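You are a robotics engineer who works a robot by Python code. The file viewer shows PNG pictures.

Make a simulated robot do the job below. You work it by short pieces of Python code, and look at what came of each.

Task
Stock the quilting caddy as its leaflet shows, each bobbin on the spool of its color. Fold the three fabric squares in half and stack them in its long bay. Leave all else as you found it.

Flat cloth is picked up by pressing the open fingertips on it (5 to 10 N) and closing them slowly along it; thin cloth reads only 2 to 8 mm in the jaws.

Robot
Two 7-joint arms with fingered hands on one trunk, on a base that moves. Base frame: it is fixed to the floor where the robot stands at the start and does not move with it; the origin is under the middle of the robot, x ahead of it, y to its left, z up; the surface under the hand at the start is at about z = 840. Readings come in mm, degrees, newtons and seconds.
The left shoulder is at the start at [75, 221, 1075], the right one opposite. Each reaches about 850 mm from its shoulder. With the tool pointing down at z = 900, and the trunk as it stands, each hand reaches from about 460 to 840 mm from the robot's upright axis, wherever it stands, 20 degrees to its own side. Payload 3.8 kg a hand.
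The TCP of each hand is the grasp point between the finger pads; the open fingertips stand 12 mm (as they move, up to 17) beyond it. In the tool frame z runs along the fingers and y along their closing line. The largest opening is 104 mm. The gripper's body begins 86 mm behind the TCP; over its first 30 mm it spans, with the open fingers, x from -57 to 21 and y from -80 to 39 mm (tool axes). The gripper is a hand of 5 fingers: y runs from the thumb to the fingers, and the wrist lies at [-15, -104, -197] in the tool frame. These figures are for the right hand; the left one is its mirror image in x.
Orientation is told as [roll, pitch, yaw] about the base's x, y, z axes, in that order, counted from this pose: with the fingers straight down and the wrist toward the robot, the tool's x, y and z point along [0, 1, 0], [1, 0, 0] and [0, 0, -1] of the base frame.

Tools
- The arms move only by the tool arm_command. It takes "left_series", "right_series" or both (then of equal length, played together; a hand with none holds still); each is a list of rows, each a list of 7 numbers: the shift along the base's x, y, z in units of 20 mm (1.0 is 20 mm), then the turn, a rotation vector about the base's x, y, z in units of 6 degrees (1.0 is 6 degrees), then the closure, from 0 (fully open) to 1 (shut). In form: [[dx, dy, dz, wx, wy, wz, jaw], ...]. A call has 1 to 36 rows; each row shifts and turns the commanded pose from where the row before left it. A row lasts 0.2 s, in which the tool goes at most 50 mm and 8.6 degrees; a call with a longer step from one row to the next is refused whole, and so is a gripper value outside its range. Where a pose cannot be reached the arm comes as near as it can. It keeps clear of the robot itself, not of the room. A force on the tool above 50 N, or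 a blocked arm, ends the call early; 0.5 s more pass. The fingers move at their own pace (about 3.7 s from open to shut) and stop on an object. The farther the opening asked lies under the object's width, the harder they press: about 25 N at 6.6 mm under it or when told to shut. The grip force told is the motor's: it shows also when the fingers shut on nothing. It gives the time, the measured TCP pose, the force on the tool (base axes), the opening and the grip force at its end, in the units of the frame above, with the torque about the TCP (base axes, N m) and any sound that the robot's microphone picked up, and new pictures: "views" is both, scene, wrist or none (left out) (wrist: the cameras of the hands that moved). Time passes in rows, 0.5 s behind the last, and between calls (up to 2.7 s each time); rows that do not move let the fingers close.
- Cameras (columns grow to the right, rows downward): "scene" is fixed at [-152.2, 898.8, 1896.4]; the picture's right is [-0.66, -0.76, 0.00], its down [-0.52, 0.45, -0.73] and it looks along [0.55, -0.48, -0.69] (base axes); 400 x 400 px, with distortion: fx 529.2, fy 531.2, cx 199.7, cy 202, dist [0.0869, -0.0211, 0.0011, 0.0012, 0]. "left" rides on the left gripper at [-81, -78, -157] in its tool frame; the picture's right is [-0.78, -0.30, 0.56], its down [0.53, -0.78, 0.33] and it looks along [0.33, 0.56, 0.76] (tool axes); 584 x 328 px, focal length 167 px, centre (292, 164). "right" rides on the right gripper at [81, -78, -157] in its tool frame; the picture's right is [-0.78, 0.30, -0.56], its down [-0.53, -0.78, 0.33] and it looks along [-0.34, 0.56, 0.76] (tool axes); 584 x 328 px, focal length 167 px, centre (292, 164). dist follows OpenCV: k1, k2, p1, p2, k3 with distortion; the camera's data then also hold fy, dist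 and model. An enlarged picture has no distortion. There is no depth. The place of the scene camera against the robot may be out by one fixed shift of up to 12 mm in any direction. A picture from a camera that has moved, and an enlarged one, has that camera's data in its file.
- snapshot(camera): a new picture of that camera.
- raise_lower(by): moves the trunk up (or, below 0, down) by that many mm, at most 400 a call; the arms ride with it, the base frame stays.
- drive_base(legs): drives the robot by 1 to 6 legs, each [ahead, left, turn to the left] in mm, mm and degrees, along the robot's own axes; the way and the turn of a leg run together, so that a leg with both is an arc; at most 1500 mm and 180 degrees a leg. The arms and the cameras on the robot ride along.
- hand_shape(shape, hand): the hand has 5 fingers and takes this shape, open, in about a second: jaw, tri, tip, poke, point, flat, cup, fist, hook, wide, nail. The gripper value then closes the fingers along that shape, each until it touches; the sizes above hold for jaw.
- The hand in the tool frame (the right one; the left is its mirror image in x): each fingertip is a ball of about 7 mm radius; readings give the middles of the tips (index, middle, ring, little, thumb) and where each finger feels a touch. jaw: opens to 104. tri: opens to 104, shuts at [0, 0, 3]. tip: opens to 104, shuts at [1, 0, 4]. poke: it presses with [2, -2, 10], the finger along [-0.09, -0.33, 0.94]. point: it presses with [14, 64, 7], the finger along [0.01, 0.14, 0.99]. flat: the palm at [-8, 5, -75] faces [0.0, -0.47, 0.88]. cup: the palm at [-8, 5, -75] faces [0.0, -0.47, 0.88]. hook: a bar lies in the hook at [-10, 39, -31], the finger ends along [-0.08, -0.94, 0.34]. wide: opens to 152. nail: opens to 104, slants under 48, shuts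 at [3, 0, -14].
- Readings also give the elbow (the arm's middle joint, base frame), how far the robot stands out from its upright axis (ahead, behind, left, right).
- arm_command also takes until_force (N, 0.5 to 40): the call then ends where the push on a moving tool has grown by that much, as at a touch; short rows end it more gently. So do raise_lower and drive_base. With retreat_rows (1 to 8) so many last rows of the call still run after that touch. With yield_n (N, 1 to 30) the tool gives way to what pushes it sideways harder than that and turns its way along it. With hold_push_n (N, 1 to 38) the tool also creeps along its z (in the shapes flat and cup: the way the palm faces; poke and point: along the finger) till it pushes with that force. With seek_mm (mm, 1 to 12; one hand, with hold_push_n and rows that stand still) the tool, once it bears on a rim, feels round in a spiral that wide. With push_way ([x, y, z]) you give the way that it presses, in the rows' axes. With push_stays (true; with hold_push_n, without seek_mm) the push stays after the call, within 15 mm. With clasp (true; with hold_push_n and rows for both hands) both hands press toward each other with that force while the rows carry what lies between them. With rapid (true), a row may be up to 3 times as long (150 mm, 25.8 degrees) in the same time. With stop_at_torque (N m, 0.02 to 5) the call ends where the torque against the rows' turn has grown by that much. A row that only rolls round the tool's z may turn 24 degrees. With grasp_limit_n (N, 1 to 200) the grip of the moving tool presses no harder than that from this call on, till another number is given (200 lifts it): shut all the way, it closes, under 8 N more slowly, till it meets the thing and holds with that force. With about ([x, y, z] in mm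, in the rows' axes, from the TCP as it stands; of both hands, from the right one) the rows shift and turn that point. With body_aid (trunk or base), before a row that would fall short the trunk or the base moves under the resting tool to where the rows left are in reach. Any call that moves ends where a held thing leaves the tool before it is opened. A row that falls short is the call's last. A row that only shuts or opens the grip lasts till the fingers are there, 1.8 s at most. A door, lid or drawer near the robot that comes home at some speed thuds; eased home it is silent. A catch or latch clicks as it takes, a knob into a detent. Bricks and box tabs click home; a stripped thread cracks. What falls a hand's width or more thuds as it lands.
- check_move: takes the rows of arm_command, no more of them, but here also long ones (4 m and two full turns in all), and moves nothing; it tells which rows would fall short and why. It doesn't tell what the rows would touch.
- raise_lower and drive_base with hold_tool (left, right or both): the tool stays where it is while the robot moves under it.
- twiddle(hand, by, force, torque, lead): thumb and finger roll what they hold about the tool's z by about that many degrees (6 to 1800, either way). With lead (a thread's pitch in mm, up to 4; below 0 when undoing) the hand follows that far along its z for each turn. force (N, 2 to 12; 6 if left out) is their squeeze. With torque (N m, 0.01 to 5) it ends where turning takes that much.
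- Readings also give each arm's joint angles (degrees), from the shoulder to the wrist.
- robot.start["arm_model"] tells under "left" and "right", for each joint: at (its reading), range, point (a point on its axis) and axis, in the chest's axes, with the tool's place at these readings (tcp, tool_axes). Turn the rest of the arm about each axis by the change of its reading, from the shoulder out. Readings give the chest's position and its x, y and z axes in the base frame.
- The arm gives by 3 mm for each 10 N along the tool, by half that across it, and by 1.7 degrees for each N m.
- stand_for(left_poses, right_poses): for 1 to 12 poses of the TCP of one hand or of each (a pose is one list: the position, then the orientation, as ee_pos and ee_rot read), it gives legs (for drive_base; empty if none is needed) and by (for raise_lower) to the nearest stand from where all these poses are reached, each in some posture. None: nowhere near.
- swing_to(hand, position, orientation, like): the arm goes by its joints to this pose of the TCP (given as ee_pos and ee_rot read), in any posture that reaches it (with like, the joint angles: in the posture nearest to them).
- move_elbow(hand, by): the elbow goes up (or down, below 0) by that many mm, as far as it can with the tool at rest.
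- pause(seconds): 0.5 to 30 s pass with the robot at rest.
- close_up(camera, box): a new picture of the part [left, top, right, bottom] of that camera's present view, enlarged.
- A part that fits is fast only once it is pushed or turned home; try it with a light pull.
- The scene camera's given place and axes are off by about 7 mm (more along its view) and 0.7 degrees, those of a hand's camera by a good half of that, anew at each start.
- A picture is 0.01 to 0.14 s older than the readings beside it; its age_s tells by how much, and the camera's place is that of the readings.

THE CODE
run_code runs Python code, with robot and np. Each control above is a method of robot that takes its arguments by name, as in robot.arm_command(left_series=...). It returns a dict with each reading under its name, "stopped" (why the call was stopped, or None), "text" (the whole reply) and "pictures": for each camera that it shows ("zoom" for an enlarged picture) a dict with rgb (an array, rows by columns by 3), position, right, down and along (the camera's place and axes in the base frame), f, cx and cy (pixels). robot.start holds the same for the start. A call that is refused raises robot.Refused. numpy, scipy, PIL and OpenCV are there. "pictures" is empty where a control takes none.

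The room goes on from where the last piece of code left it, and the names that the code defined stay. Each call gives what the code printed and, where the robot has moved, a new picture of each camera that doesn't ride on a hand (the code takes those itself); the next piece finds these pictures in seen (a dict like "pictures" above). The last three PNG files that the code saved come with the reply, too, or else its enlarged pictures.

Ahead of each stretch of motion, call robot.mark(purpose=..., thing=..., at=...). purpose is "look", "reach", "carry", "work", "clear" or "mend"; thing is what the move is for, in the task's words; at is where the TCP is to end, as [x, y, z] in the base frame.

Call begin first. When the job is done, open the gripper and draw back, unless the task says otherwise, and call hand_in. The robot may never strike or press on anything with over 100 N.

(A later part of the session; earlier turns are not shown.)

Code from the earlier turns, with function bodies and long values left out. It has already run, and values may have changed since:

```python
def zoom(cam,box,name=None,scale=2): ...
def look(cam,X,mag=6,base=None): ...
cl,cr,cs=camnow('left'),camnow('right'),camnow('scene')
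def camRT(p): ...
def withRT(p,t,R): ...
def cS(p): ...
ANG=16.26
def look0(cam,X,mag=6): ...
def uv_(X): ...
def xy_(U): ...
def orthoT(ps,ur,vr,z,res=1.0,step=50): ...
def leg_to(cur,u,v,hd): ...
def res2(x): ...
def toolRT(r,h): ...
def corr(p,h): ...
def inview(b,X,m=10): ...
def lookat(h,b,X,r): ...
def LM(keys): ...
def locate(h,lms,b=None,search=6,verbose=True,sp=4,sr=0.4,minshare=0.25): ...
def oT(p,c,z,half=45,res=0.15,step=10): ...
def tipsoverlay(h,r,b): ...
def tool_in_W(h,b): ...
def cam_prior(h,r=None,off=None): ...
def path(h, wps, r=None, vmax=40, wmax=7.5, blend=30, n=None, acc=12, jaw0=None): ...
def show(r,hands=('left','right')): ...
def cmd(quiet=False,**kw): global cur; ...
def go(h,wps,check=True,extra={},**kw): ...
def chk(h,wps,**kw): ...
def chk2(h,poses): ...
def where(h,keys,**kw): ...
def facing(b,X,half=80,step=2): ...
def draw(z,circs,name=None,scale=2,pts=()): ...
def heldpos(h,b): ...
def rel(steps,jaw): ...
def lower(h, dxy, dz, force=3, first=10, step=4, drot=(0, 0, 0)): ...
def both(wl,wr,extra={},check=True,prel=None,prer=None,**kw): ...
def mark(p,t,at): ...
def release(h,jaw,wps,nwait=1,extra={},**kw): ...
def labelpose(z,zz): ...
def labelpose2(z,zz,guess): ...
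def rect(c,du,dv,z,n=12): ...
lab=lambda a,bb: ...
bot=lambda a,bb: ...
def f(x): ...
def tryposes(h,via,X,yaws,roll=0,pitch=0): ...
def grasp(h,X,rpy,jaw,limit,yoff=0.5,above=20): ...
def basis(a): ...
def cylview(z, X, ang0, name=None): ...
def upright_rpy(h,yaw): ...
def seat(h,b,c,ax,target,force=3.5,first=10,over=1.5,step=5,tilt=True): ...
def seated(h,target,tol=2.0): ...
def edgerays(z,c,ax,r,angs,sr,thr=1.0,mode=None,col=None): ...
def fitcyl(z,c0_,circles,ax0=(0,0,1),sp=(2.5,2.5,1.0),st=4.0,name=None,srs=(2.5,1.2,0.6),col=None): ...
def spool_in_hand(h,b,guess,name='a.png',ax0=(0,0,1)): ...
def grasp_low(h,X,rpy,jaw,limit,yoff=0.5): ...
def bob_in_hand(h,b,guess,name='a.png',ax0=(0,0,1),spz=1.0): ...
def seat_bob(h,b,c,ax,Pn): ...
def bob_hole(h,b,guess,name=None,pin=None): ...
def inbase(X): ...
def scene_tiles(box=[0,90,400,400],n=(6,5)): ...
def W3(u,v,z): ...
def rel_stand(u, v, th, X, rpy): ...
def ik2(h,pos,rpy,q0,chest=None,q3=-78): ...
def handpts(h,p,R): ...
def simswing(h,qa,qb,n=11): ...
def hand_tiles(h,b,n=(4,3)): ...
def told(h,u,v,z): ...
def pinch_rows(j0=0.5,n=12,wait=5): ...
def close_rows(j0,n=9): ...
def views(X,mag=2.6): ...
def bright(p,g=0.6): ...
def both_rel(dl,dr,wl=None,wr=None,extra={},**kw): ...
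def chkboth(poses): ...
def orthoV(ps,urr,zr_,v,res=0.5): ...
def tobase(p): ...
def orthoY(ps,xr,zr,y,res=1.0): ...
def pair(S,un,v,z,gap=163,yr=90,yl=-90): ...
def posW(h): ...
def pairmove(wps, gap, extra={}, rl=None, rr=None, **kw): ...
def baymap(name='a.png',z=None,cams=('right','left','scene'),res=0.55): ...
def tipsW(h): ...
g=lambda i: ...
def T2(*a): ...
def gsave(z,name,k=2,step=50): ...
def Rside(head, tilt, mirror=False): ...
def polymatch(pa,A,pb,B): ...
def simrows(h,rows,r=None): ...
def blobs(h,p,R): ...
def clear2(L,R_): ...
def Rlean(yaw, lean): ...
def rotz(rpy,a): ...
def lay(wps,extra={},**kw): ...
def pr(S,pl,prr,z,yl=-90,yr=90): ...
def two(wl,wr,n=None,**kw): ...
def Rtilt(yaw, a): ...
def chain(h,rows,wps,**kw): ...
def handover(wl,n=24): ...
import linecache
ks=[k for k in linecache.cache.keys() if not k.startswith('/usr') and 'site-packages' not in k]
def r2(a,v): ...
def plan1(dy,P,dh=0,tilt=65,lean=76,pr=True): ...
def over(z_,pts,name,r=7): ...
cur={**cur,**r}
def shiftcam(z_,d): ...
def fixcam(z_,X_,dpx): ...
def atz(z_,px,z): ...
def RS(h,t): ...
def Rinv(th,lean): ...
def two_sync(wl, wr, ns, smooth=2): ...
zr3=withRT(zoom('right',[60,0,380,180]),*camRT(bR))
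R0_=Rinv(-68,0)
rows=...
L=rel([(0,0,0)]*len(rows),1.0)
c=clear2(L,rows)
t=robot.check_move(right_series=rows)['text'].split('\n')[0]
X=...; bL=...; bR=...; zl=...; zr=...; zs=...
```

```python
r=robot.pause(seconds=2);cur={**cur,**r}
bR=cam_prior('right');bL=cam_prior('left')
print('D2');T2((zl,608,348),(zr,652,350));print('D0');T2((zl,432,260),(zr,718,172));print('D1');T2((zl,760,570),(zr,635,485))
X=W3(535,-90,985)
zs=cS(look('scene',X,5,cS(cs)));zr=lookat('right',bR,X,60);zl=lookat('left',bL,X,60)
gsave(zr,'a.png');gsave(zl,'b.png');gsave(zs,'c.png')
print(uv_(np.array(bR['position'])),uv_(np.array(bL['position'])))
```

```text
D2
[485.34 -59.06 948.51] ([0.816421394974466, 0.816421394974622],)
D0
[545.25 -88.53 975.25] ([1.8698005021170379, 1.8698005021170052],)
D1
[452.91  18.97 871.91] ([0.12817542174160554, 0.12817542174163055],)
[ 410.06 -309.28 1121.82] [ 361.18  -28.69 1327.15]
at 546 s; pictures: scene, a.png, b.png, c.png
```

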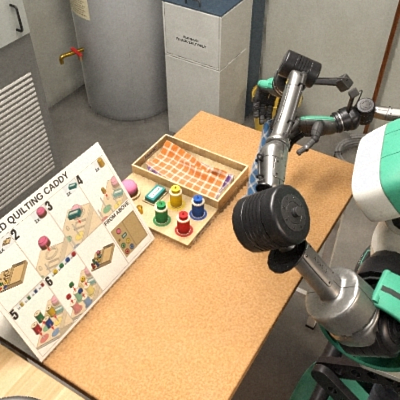

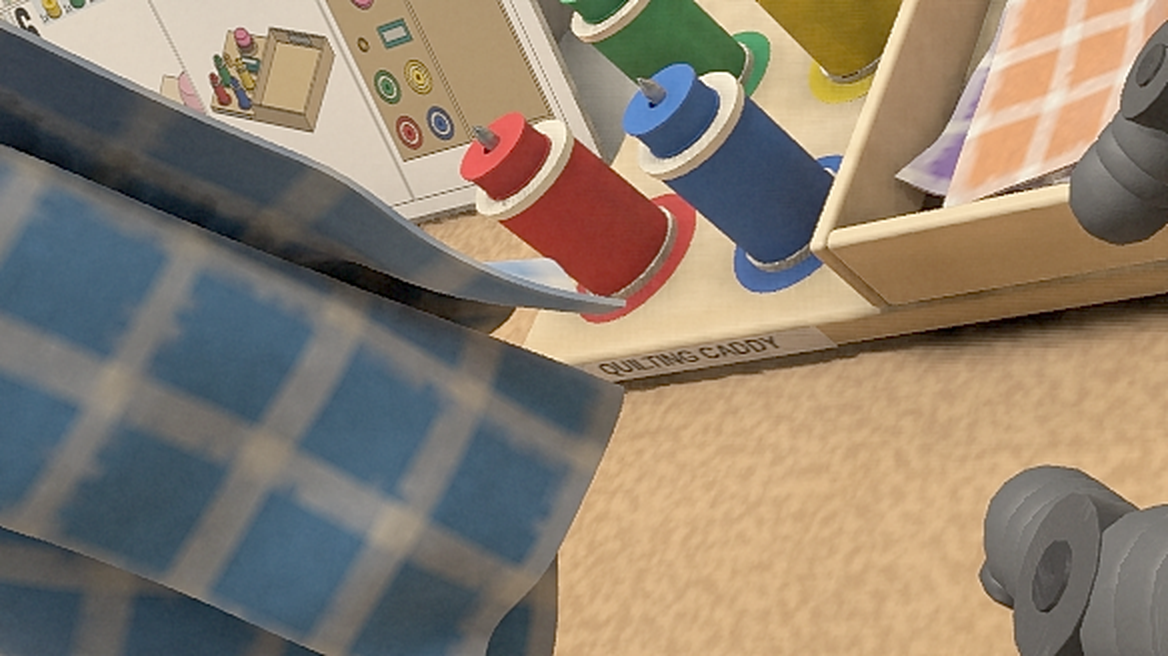

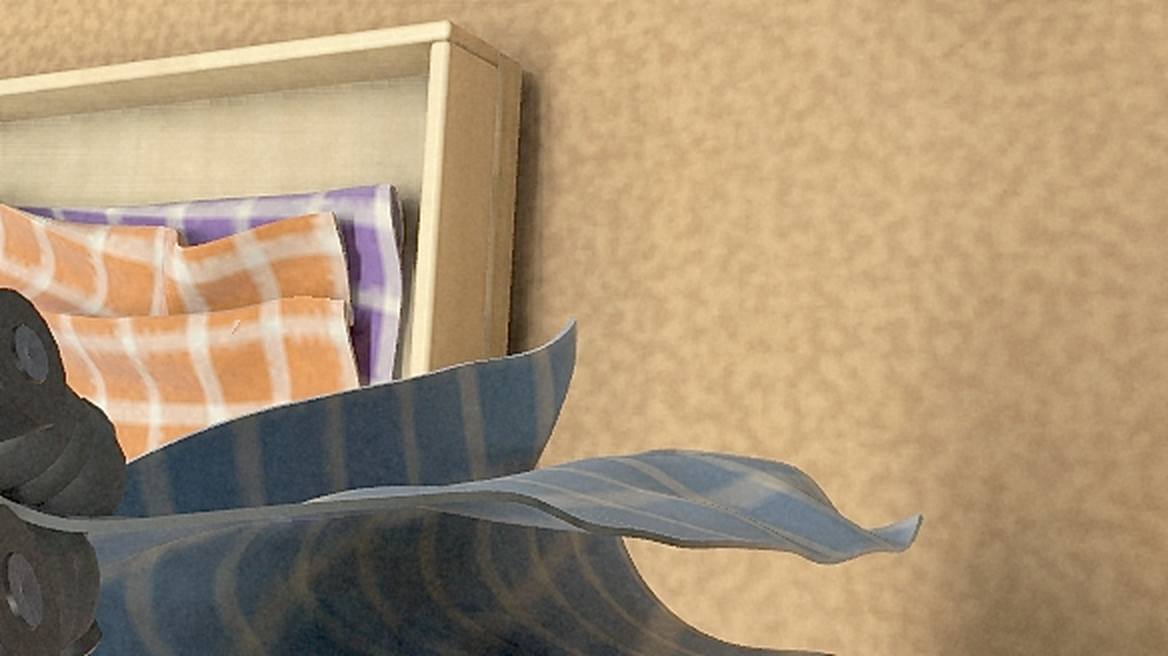

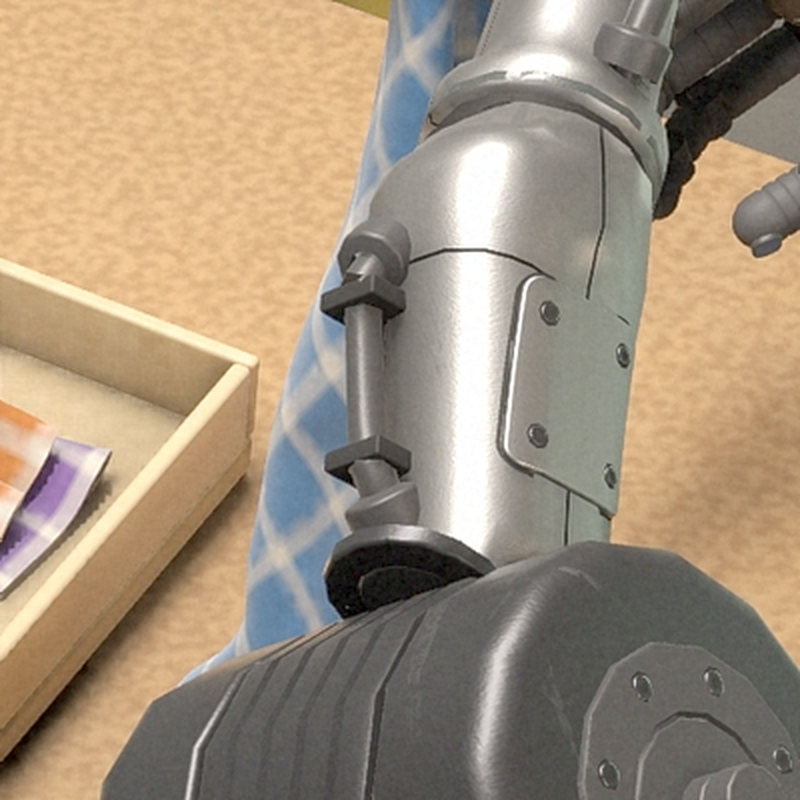

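```python
print('D0');T2((zl,574,320),(zr,625,303))
print('held');polymatch(zl,[(550,343),(507,357),(400,380),(270,408),(130,463)],zr,[(625,303),(560,290),(490,268),(420,228),(340,175),(230,127),(100,68),(0,25),(-200,-60)])
print('bottom');polymatch(zl,[(574,355),(560,410),(535,468)],zr,[(625,307),(560,311),(500,305),(450,297),(400,278),(300,245)])
print('D2 flap');polymatch(zl,[(690,452),(790,465),(830,505)],zr,[(350,290),(500,340),(622,385),(590,480),(540,580),(490,640)])
pl=posW('left');print(np.linalg.norm(np.array([545,-88,975])-pl))
```

```text
D0
[537.57 -91.4  976.41] ([1.1940397552414452, 1.1940397552412252],)
held
(550, 343) [571. 292.] [537.6 -85.4 983.3] 0.0
(507, 357) [437. 238.] [ 534.4  -79.  1005.8] 0.1
(400, 380) [184. 106.] [ 532.3  -68.8 1045.9] 0.0
(270, 408) [-192.  -56.] [ 525.4  -57.7 1092.7] 0.0
(130, 463) [-200.  -60.] [ 537.4  -45.7 1097. ] 7.9
bottom
(574, 355) [560. 311.] [533.9 -83.4 982.3] 0.8
(560, 410) [560. 311.] [539.4 -73.5 976.1] 0.8
(535, 468) [479. 302.] [539.2 -61.  984. ] 0.0
D2 flap
(690, 452) [593. 470.] [522.3 -68.5 952.9] 0.0
(790, 465) [543. 574.] [502.9 -66.8 952.5] 0.0
(830, 505) [507. 620.] [495.9 -59.8 950.6] 0.1
217.34135614844163
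at 546 s; pictures: none, as the robot has not moved
```

```python
print([atz(zl,p,z) for p,z in(((574,355),974),((560,410),971),((535,468),968))])
Rg=RS(80,68)
mark('mend','blue fabric square',W3(534,-108,997))
r=go('right',[(told('right',534,-110,998),Rg,0.75)],vmax=16,acc=5)
tw=tipsW('right');print(tw)
bR=cam_prior('right');bL=cam_prior('left')
X=W3(535,-95,990)
zr=lookat('right',bR,X,40);zl=lookat('left',bL,X,50)
over(zr,tw,'a.png');over(zl,tw,'b.png')
```

```text
[array([537.1, -84.5, 974. ]), array([541.1, -73.9, 971. ]), array([547.5, -62.5, 968. ])]
t 548.0 stopped None {}
  right [544.5, 40.1, 997.7] [68.1, 0.1, 6.3] F [0.0, -0.7, 0.2] open 26.7 grip 0.0 elbow [230.0, -390.0, 1093.9] q [84.1, 100.9, -77.0, 134.6, 119.8, -13.2, 43.9]
  * right joints allow a turn about the tool's z of: [0.0, 0.0]
[[ 554.59 -106.98  999.98]
 [ 553.84 -113.99  984.91]
 [ 551.9  -123.72  971.22]
 [ 551.53 -140.19  961.28]
 [ 513.74 -103.08  996.06]]
[641.  95.] 61; [756. 162.] 59; [879. 224.] 58; [1042.  249.] 59; [564. 440.] 68; 
[447. 252.] 37; [492. 233.] 36; [537. 199.] 35; [566. 132.] 34; [663. 268.] 40;
at 548 s; pictures: scene, a.png, b.png
```

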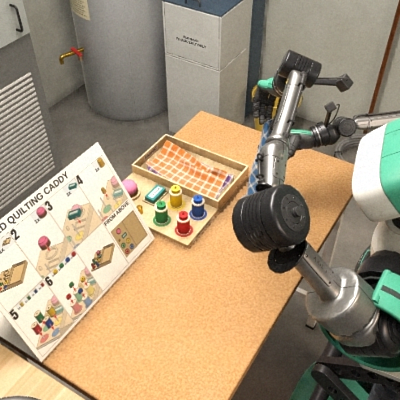

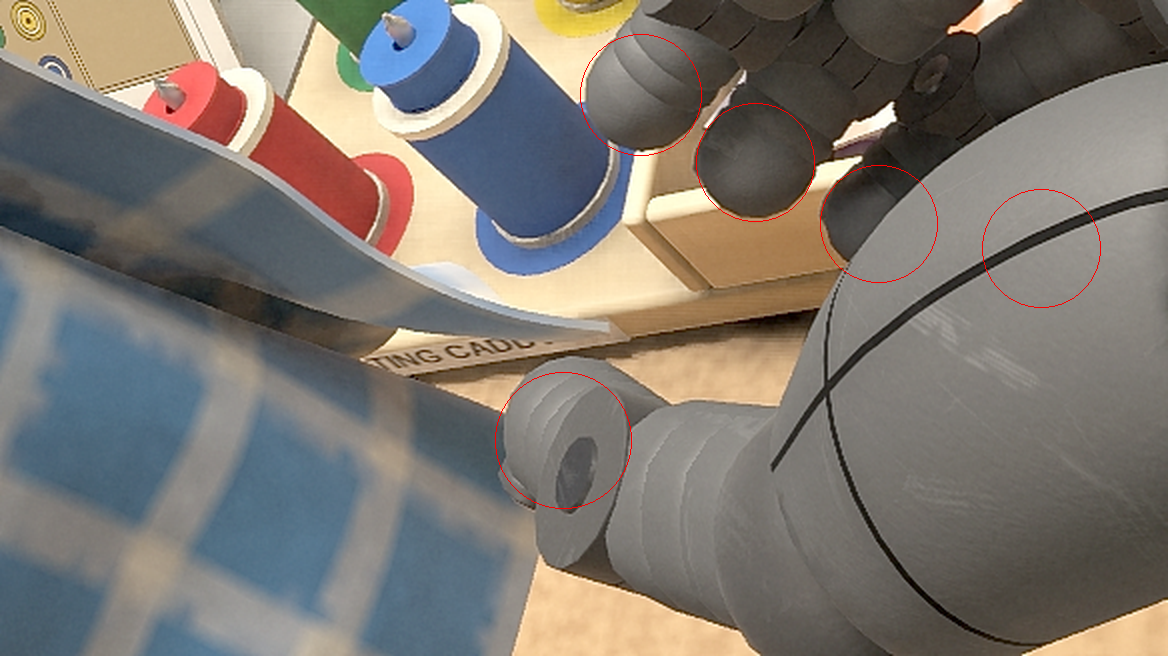

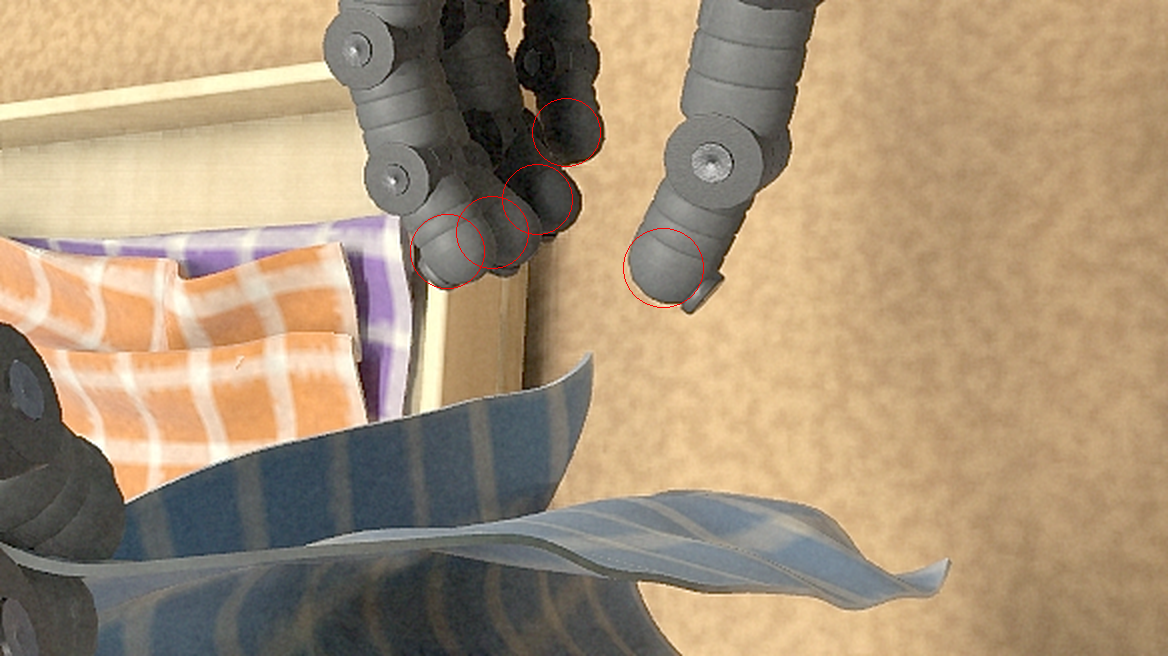

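```python
print('D0');T2((zl,591,354),(zr,607,326))
polymatch(zl,[(560,382),(520,392),(410,416)],zr,[(607,326),(520,318),(450,295),(380,255),(300,200),(230,155),(100,100),(0,55),(-200,-30)])
print([atz(zl,p,z) for p,z in(((591,390),974),((578,440),971),((550,505),968))])
print('fold of D2');polymatch(zl,[(600,500),(690,492)],zr,[(0,228),(200,300),(400,375),(500,412),(560,440),(535,560)])
```

```text
D0
[537.56 -91.53 977.68] ([1.5809118194768101, 1.5809118194769154],)
(560, 382) [501. 312.] [536.1 -84.  988.9] 0.0
(520, 392) [373. 250.] [ 534.2  -79.2 1007.2] 0.1
(410, 416) [59. 81.] [ 532.1  -69.1 1046.4] 0.0
[array([537.3, -84.9, 974. ]), array([541. , -75.7, 971. ]), array([547.8, -63.4, 968. ])]
fold of D2
(600, 500) [476. 403.] [537.5 -64.8 968. ] 0.0
(690, 492) [542. 528.] [526.4 -68.4 953.8] 0.1
at 548 s; pictures: none, as the robot has not moved
```

```python
mark('mend','blue fabric square',W3(540,-75,988))
r=go('right',[(told('right',540,-75,988),Rg,0.77)],vmax=9,acc=3)
tw=tipsW('right');print(tw)
bR=cam_prior('right');bL=cam_prior('left')
X=W3(538,-78,988)
zr=lookat('right',bR,X,35);zl=lookat('left',bL,X,45)
over(zr,tw,'a.png');over(zl,tw,'b.png')
```

```text
t 550.1 stopped None {}
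  right [540.4, 75.8, 989.4] [68.4, -0.3, 6.0] F [0.1, -0.3, 0.0] open 24.0 grip 0.2 elbow [258.1, -382.9, 1088.0] q [75.4, 95.3, -70.0, 136.5, 81.1, -10.2, 81.9]
  * right joints allow a turn about the tool's z of: [160.0, 0.0]
[[ 555.97  -72.15  993.2 ]
 [ 556.88  -78.86  976.94]
 [ 553.5   -86.09  963.42]
 [ 552.26 -103.94  953.26]
 [ 525.68  -69.48  988.76]]
[517. 140.] 66; [647. 206.] 64; [759. 287.] 63; [946. 319.] 64; [466. 419.] 72; 
[472. 345.] 37; [512. 322.] 36; [563. 296.] 35; [597. 218.] 34; [634. 367.] 39;
at 551 s; pictures: scene, a.png, b.png
```

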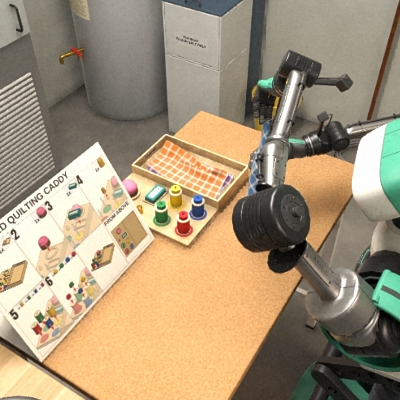

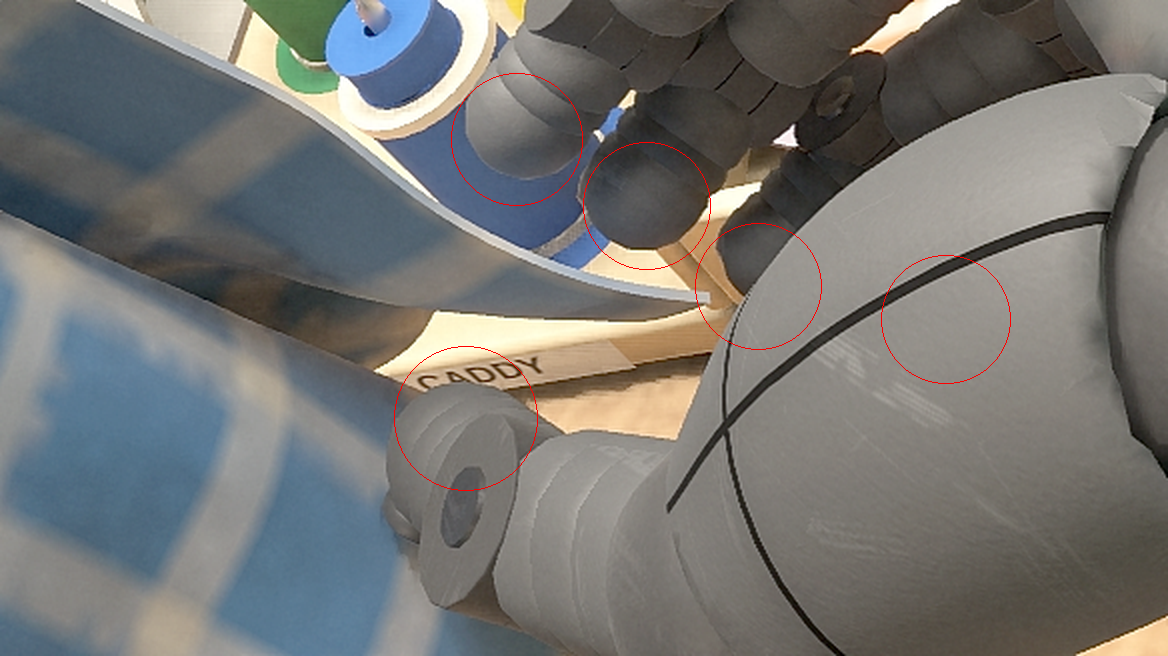

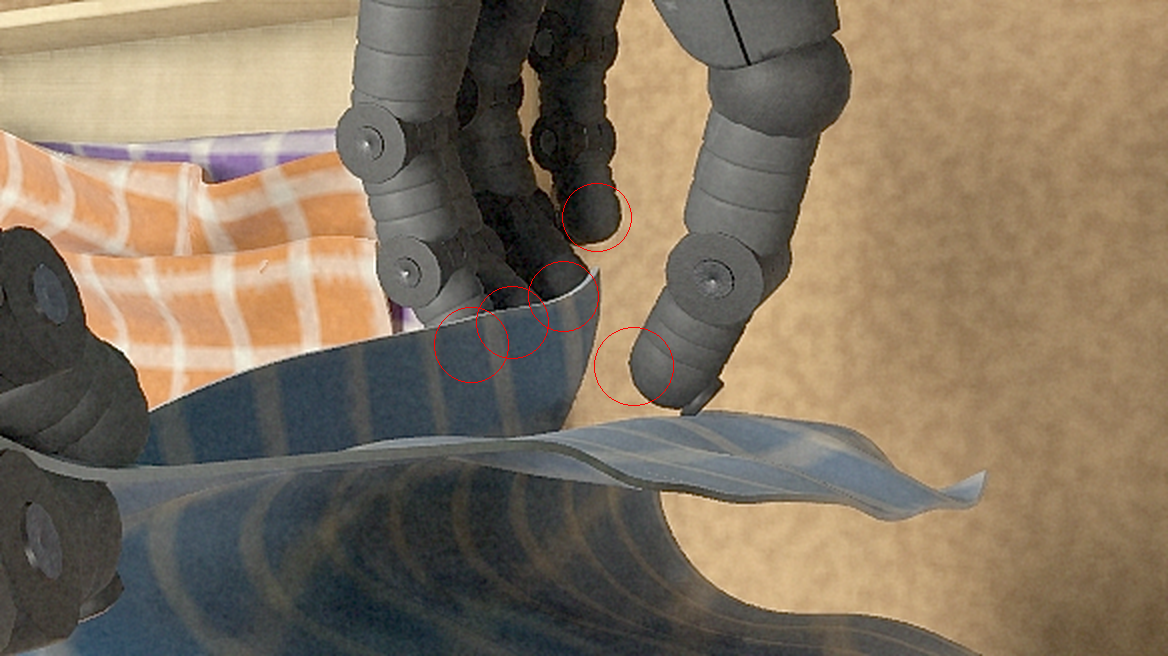

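```python
T2((zl,598,270),(zr,708,298))
r=cmd(right_series=rel([(0,0,0)]*4,1.0),grasp_limit_n=18)
print(cur['right_fingertips'])
bR=cam_prior('right');bL=cam_prior('left')
zr=lookat('right',bR,X,35);zl=lookat('left',bL,X,45);gsave(zr,'a.png');gsave(zl,'b.png')
wl=[(told('left',505,-48,1168),RS(22,9),1.0),(told('left',520,-66,1153),RS(8,7),1.0),(told('left',540,-80,1146),Rlean(-90,6),1.0)]
wr=[(told('right',595,-118,1022),RS(108,42),1.0),(told('right',690,-118,1088),Rlean(55,10),1.0),(told('right',742,-80,1146),Rlean(89,18),1.0)]
L,R_,ok=two_sync(wl,wr,[6,7,6])
```

```text
[540.14 -89.21 978.83] ([1.5156653819783117, 1.5156653819781651],)
t 553.5 stopped None {}
  right [540.5, 75.6, 989.6] [68.4, -0.3, 6.0] F [0.1, -0.3, 0.0] open 0.0 grip 18.2 elbow [258.1, -382.9, 1088.0] q [75.5, 95.3, -70.0, 136.5, 81.2, -10.2, 81.8]
  * left_mean force: [0.47, 0.49, 0.37]
  * right_mean force: [0.03, -0.35, -0.04]
  * right joints allow a turn about the tool's z of: [160.0, 0.0]
[[5.2, 1.3, 3.1], [-12.3, -0.6, 4.6], [-27.6, 0.7, 0.3], [-42.5, 0.2, -11.7], [-1.9, -7.3, 2.8]]
23 clear [117, 109, 90, 68, 49, 28, 9, 1, 5, 12, 25, 34] gap [193, 191, 186, 181, 177, 174, 175, 181, 186, 190, 196, 201] every row is in reach
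at 556 s; pictures: scene, a.png, b.png
```

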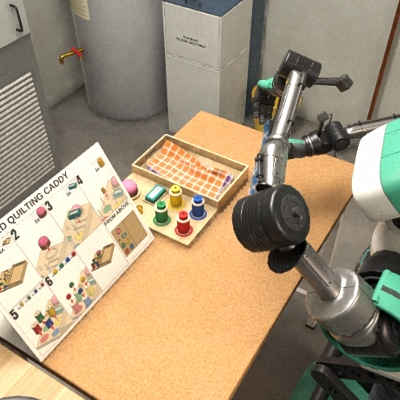

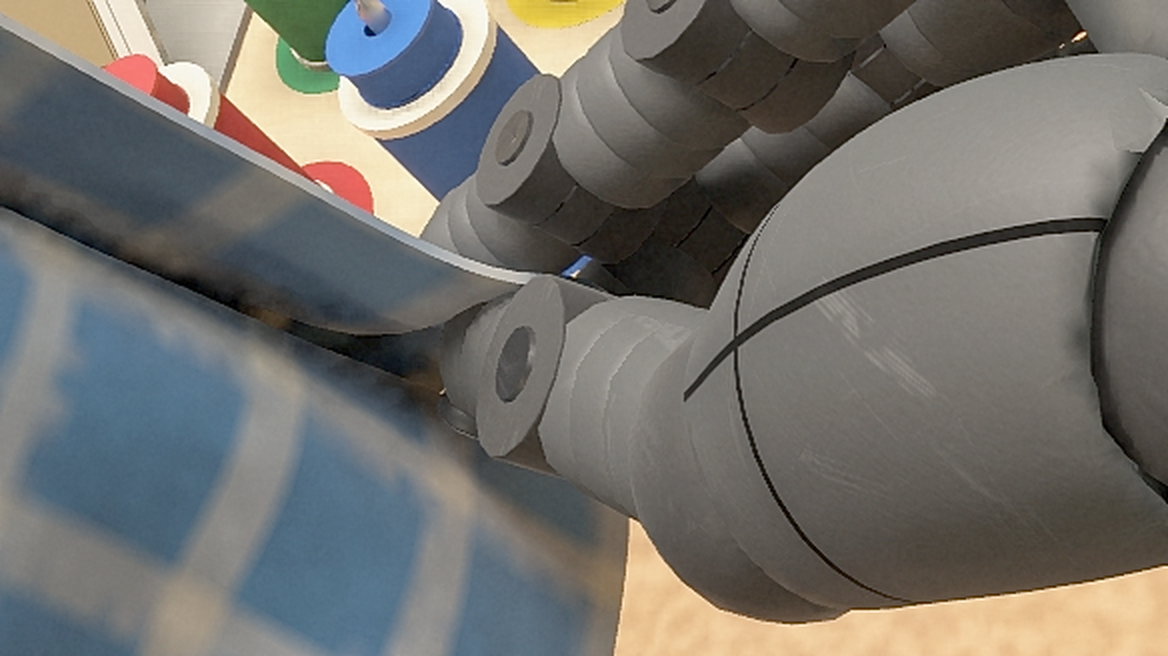

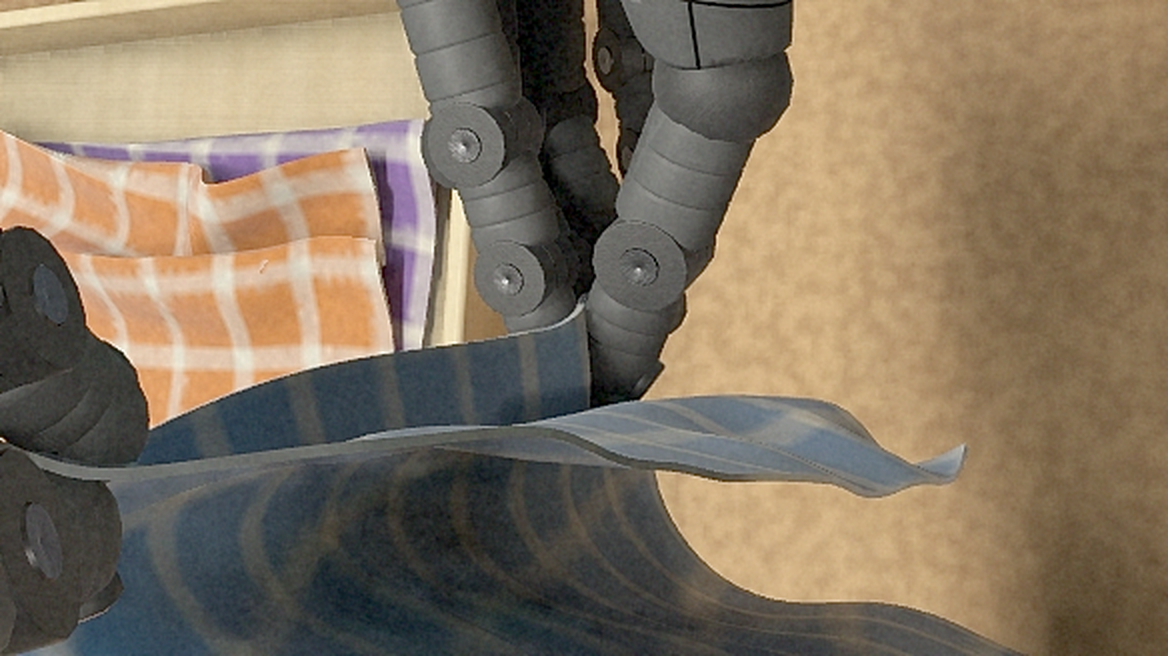

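```python
for y1,y2,l2 in((125,78,6),(135,85,6),(135,90,10)):
    wl=[(told('left',503,-46,1168),RS(22,9),1.0),(told('left',517,-64,1153),RS(8,7),1.0),(told('left',540,-80,1146),Rlean(-90,6),1.0)]
    wr=[(told('right',605,-112,1025),RS(y1,35),1.0),(told('right',698,-105,1092),Rlean(y2,l2),1.0),(told('right',742,-80,1146),Rlean(89,16),1.0)]
    L,R_,ok=two_sync(wl,wr,[9,7,5])
```

```text
25 clear [117, 111, 96, 78, 63, 53, 44, 37, 37, 42, 41, 40, 41] gap [193, 192, 188, 184, 182, 181, 179, 178, 183, 189, 194, 198, 201] every row is in reach
25 clear [117, 111, 98, 83, 71, 63, 56, 50, 50, 53, 50, 43, 41] gap [193, 192, 188, 184, 182, 181, 179, 178, 183, 189, 194, 198, 201] every row is in reach
25 clear [117, 111, 98, 83, 71, 63, 56, 50, 51, 54, 52, 44, 41] gap [193, 192, 188, 184, 182, 181, 179, 178, 183, 189, 194, 198, 201] every row is in reach
at 556 s; pictures: scene
```

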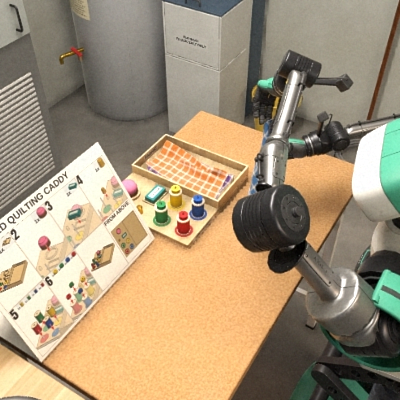

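```python
wl=[(told('left',503,-46,1178),RS(22,9),1.0),(told('left',517,-64,1168),RS(8,7),1.0),(told('left',540,-80,1150),Rlean(-90,6),1.0)]
wr=[(told('right',606,-112,1036),RS(130,35),1.0),(told('right',700,-103,1116),Rlean(84,10),1.0),(told('right',740,-80,1150),Rlean(89,17),1.0)]
L,R_,ok=two_sync(wl,wr,[9,7,5])
if ok:
    mark('carry','blue fabric square',W3(740,-80,1150))
    r=cmd(left_series=L+rel([(0,0,0)]*2,1.0),right_series=R_+rel([(0,0,0)]*2,1.0))
    print(posW('left'),posW('right'),cur['left_fingertips'],cur['right_fingertips'])
    bR=cam_prior('right');bL=cam_prior('left')
    X=W3(640,-80,1030)
    zs=cS(look('scene',X,2.5,cS(cs)));zr=lookat('right',bR,X,170);zl=lookat('left',bL,X,170)
    gsave(zr,'a.png');gsave(zl,'b.png');gsave(zs,'c.png')
```

```text
25 clear [117, 111, 97, 80, 67, 58, 49, 43, 43, 47, 44, 39, 37] gap [193, 192, 188, 184, 182, 180, 178, 176, 181, 188, 193, 196, 200] every row is in reach
Traceback (most recent call last):
  File "code235", line 6, in <module>
    r=cmd(left_series=L+rel([(0,0,0)]*2,1.0),right_series=R_+rel([(0,0,0)]*2,1.0))
  File "code21", line 51, in cmd
    r=robot.arm_command(**kw);cur={**cur,**r}
Refused: row 14 steps farther than a row can; nothing moved
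at 556 s; pictures: scene
```

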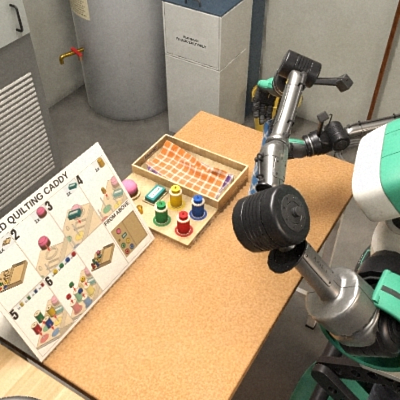

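```python
L,R_,ok=two_sync(wl,wr,[9,9,4])
print(max(6*np.linalg.norm(x[3:6]) for x in R_))
if ok:
    mark('carry','blue fabric square',W3(740,-80,1150))
    r=cmd(left_series=L+rel([(0,0,0)]*2,1.0),right_series=R_+rel([(0,0,0)]*2,1.0))
    print(posW('left'),posW('right'),cur['left_fingertips'],cur['right_fingertips'])
    bR=cam_prior('right');bL=cam_prior('left')
    X=W3(640,-80,1030)
    zs=cS(look('scene',X,2.5,cS(cs)));zr=lookat('right',bR,X,170);zl=lookat('left',bL,X,170)
    gsave(zr,'a.png');gsave(zl,'b.png');gsave(zs,'c.png')
```

```text
26 clear [117, 111, 97, 80, 67, 58, 51, 44, 41, 43, 47, 42, 38, 37] gap [193, 192, 188, 184, 182, 181, 178, 176, 178, 183, 189, 194, 198, 200] every row is in reach
6.874085313988338
t 562.0 stopped None {}
  left [537.2, 75.8, 1153.0] [6.0, -0.2, -73.8] F [0.0, 0.5, 0.5] open 0.0 grip 14.8 elbow [287.1, 396.1, 1236.0] q [134.0, 6.9, -85.6, 68.0, 126.7, -71.8, -25.1]
  right [733.5, 126.5, 1150.8] [-17.5, -0.1, 105.1] F [0.0, -0.2, -0.2] open 0.0 grip 17.7 elbow [444.1, -83.0, 1186.9] q [121.5, 16.3, -62.7, 26.8, 101.9, -95.3, -75.0]
  * left_mean force: [0.23, 0.57, 0.54]
  * right_mean force: [0.09, -0.12, -0.16]
  * left joints allow a turn about the tool's z of: [40.0, -100.0]
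  * right joints allow a turn about the tool's z of: [90.0, 0.0]
[ 540.    -79.63 1150.31] [ 739.69  -79.92 1149.89] [[-6.9, 1.4, 3.9], [11.9, 1.0, 5.3], [28.8, -1.5, -0.5], [42.6, 1.1, -12.2], [0.8, -7.5, 3.0]] [[6.1, 2.7, 3.4], [-11.9, -0.1, 3.7], [-27.6, 0.7, 0.3], [-42.5, 0.2, -11.7], [-2.3, -6.2, 2.9]]
at 562 s; pictures: scene, a.png, b.png, c.png
```

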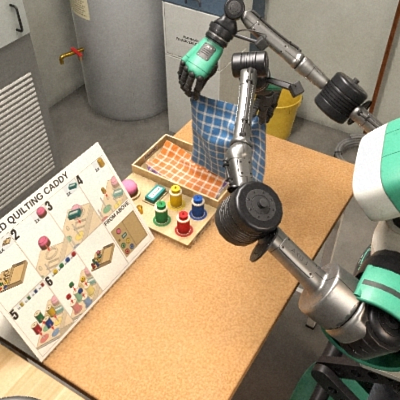

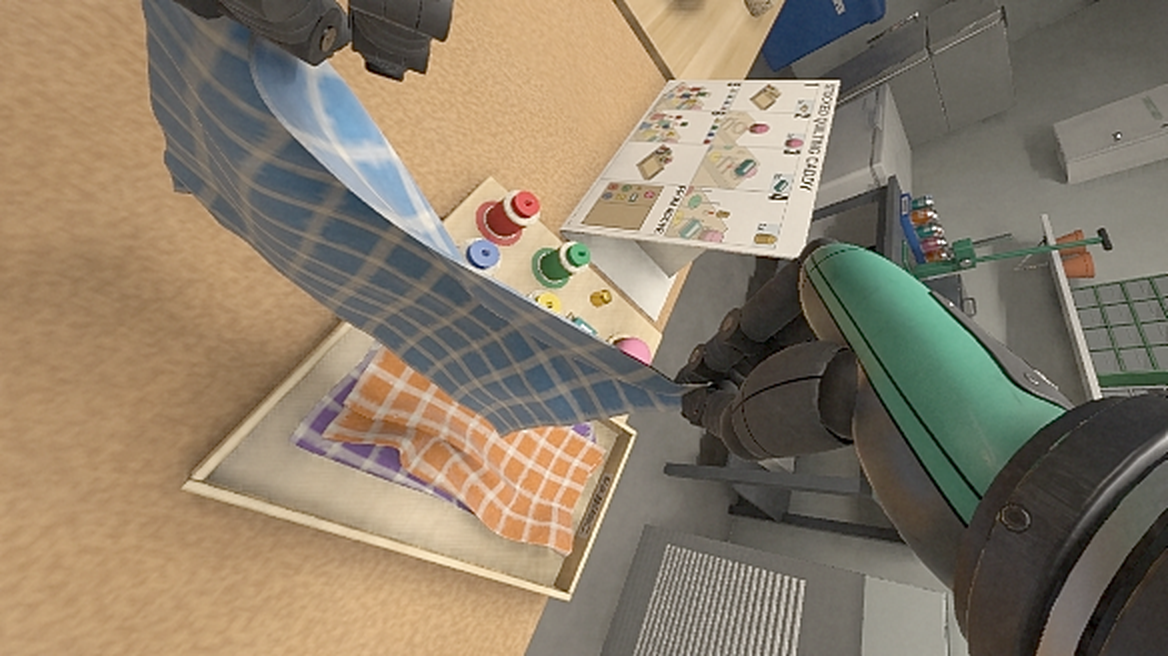

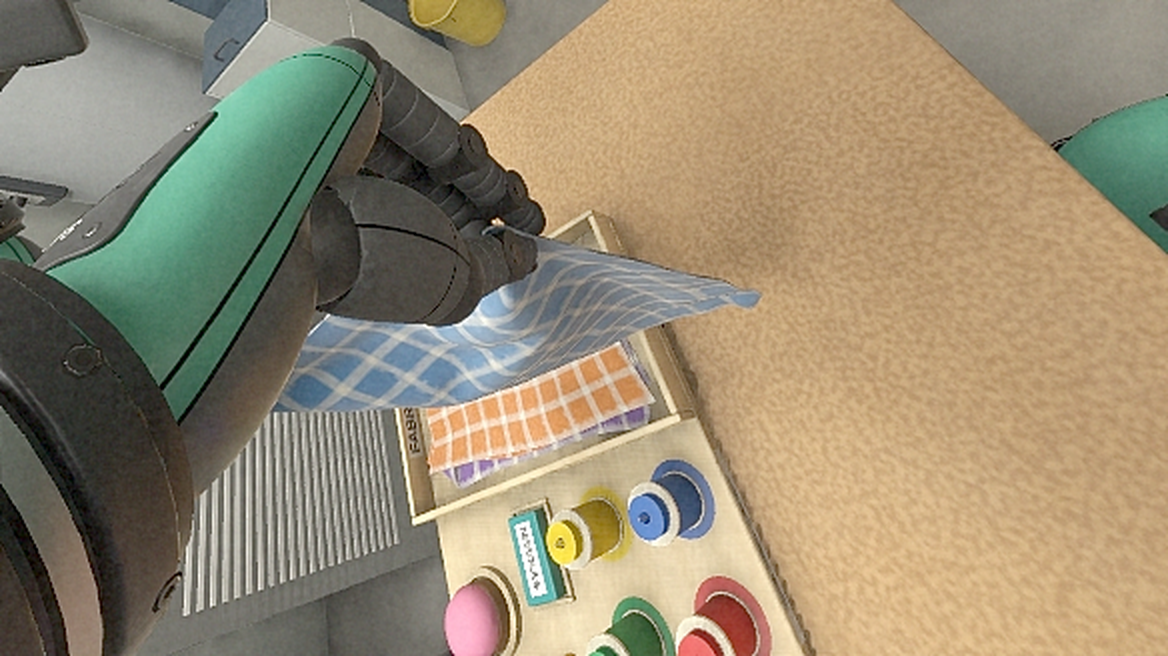

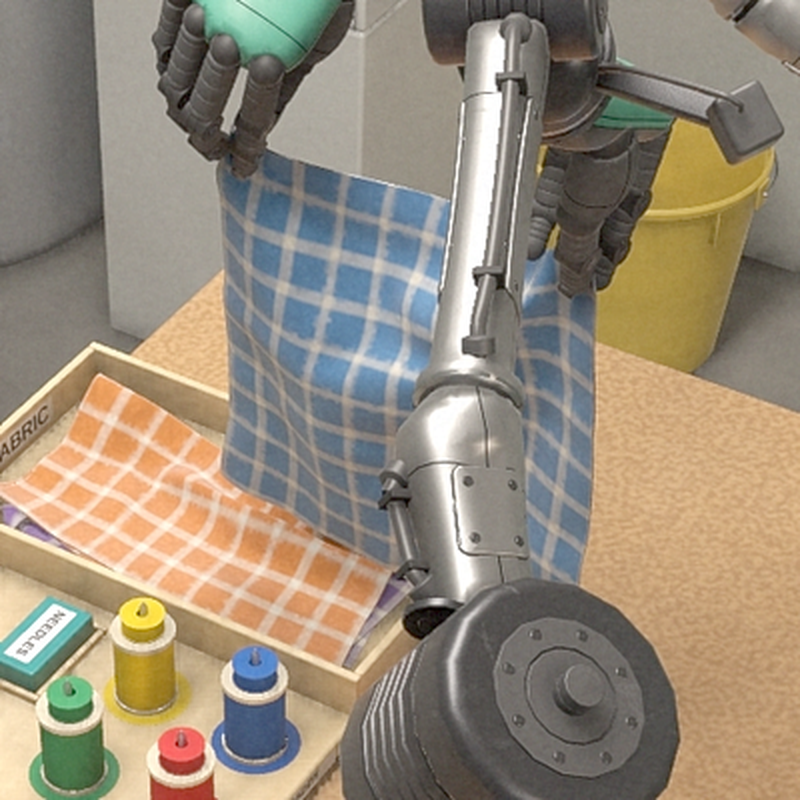

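```python
print('D1');T2((zr,502,432),(zs,226,478));print('D2');T2((zr,176,190),(zl,758,298))
print('top edge mid');polymatch(zs,[(300,168),(380,185),(440,198)],zr,[(680,382),(600,340),(470,270),(400,175),(330,70)])
print('far side edge');polymatch(zs,[(218,170),(224,260),(228,370)],zr,[(700,400),(680,408),(620,415),(560,424),(502,432)])
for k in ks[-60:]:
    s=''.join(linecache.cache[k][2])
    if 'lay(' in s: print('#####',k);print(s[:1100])
```

```text
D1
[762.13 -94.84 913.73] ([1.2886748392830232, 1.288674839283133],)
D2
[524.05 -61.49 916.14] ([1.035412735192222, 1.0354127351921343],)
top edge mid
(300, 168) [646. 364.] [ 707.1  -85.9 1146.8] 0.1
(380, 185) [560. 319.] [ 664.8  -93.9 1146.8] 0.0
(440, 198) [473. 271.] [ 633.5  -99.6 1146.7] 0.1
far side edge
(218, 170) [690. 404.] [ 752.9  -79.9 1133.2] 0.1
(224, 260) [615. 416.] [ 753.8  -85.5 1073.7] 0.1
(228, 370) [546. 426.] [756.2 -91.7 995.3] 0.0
at 562 s; pictures: none, as the robot has not moved
```

```python
ks=[k for k in linecache.cache.keys() if k.startswith('code')]
import re
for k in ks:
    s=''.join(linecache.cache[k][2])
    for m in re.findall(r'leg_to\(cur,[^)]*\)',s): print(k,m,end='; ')
print()
def testlay(ub,UL_,UR_,wps):
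    du=ub-59.5
    poses=[(told('left',UL_-du,v+3.5,z),Rlean(-90,ll),told('right',UR_-du,v+3.5,z),Rlean(89,lr)) for v,z,ll,lr in wps]
    print(ub,end=' ');chkboth(poses)
W=[(-80,1135,6,18),(-50,1114,6,18),(-54,1100,6,18),(-80,1080,5,17),(-160,1000,3,14),(-186,988,2,13),(-190,964,2,13),(-150,967,2,12),(-110,950,1,11),(-80,922,0,10),(-72,887,0,10)]
for ub in(185,190,195): testlay(ub,668,878,W)
```

```text
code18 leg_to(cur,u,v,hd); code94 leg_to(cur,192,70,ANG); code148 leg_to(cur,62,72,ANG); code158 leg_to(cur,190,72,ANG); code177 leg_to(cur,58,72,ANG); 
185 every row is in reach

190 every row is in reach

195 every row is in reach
at 562 s; pictures: scene
```

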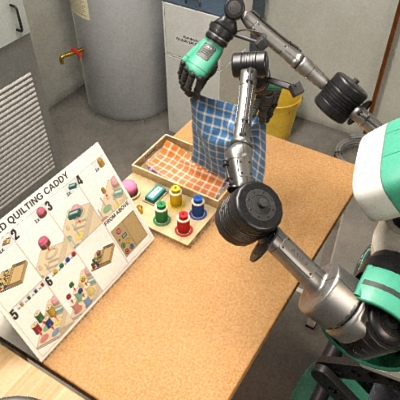

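```python
mark('carry','blue fabric square',W3(670,-83,1150))
r=robot.drive_base(legs=[leg_to(cur,194,72,ANG)]);cur={**cur,**r};show(r)
print(uv_(np.array(cur['robot x, y, heading'][:2])),cur['robot x, y, heading'],posW('left'),posW('right'))
```

```text
t 564.8 stopped None {}
  left [668.6, 109.1, 1152.7] [6.0, -0.2, -73.8] F [0.5, 0.6, 0.4] open 0.0 grip 15.4 elbow [418.1, 430.0, 1236.0] q [134.0, 6.9, -85.6, 68.0, 126.7, -71.8, -25.1]
  right [864.7, 159.5, 1150.3] [-17.5, -0.1, 105.0] F [0.2, -0.1, -0.3] open 0.0 grip 18.0 elbow [573.8, -50.0, 1186.0] q [121.5, 16.3, -62.7, 26.8, 101.9, -95.3, -75.0]
[199.26  71.05] [171.4, 124.0, 16.0] [ 675.47  -84.45 1150.01] [ 874.88  -84.98 1149.39]
at 565 s; pictures: scene
```

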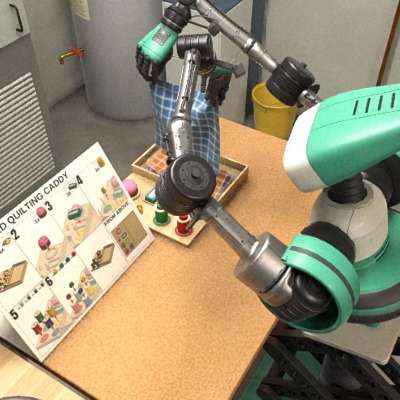

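```python
UL=669;UR=877
L,R_,ok=lay([(-62,1128,6,17)],vmax=7,acc=2,blend=8)
if ok:
    mark('carry','blue fabric square',W3(UL,-62,1128))
    r=cmd(left_series=L+rel([(0,0,0)]*4,1.0),right_series=R_+rel([(0,0,0)]*4,1.0))
    print(posW('left'),posW('right'))
    bR=cam_prior('right');bL=cam_prior('left')
    X=W3(775,-70,900)
    zr=lookat('right',bR,X,160);zl=lookat('left',bL,X,160);zs=cS(look('scene',W3(775,-70,970),3.2,cS(cs)))
    gsave(zr,'a.png');gsave(zl,'b.png');gsave(zs,'c.png')
```

```text
9 35 every row is in reach
t 568.1 stopped None {}
  left [655.1, 129.1, 1130.7] [6.0, -0.3, -73.9] F [0.1, 0.6, 0.5] open 0.0 grip 14.9 elbow [410.9, 462.1, 1225.9] q [132.1, 13.3, -85.9, 77.5, 124.9, -69.1, -23.2]
  right [859.9, 182.1, 1128.8] [-17.2, -0.4, 105.0] F [0.1, -0.4, -0.1] open 0.0 grip 18.0 elbow [580.9, -56.0, 1166.9] q [117.5, 17.8, -62.1, 34.4, 101.6, -92.0, -70.9]
  * left_mean force: [0.2, 0.51, 0.48]
  * right_mean force: [0.05, -0.33, -0.15]
  * left joints allow a turn about the tool's z of: [60.0, -110.0]
  * right joints allow a turn about the tool's z of: [100.0, 0.0]
[ 668.11  -61.47 1128.01] [ 876.6   -61.94 1127.89]
at 568 s; pictures: scene, a.png, b.png, c.png
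```

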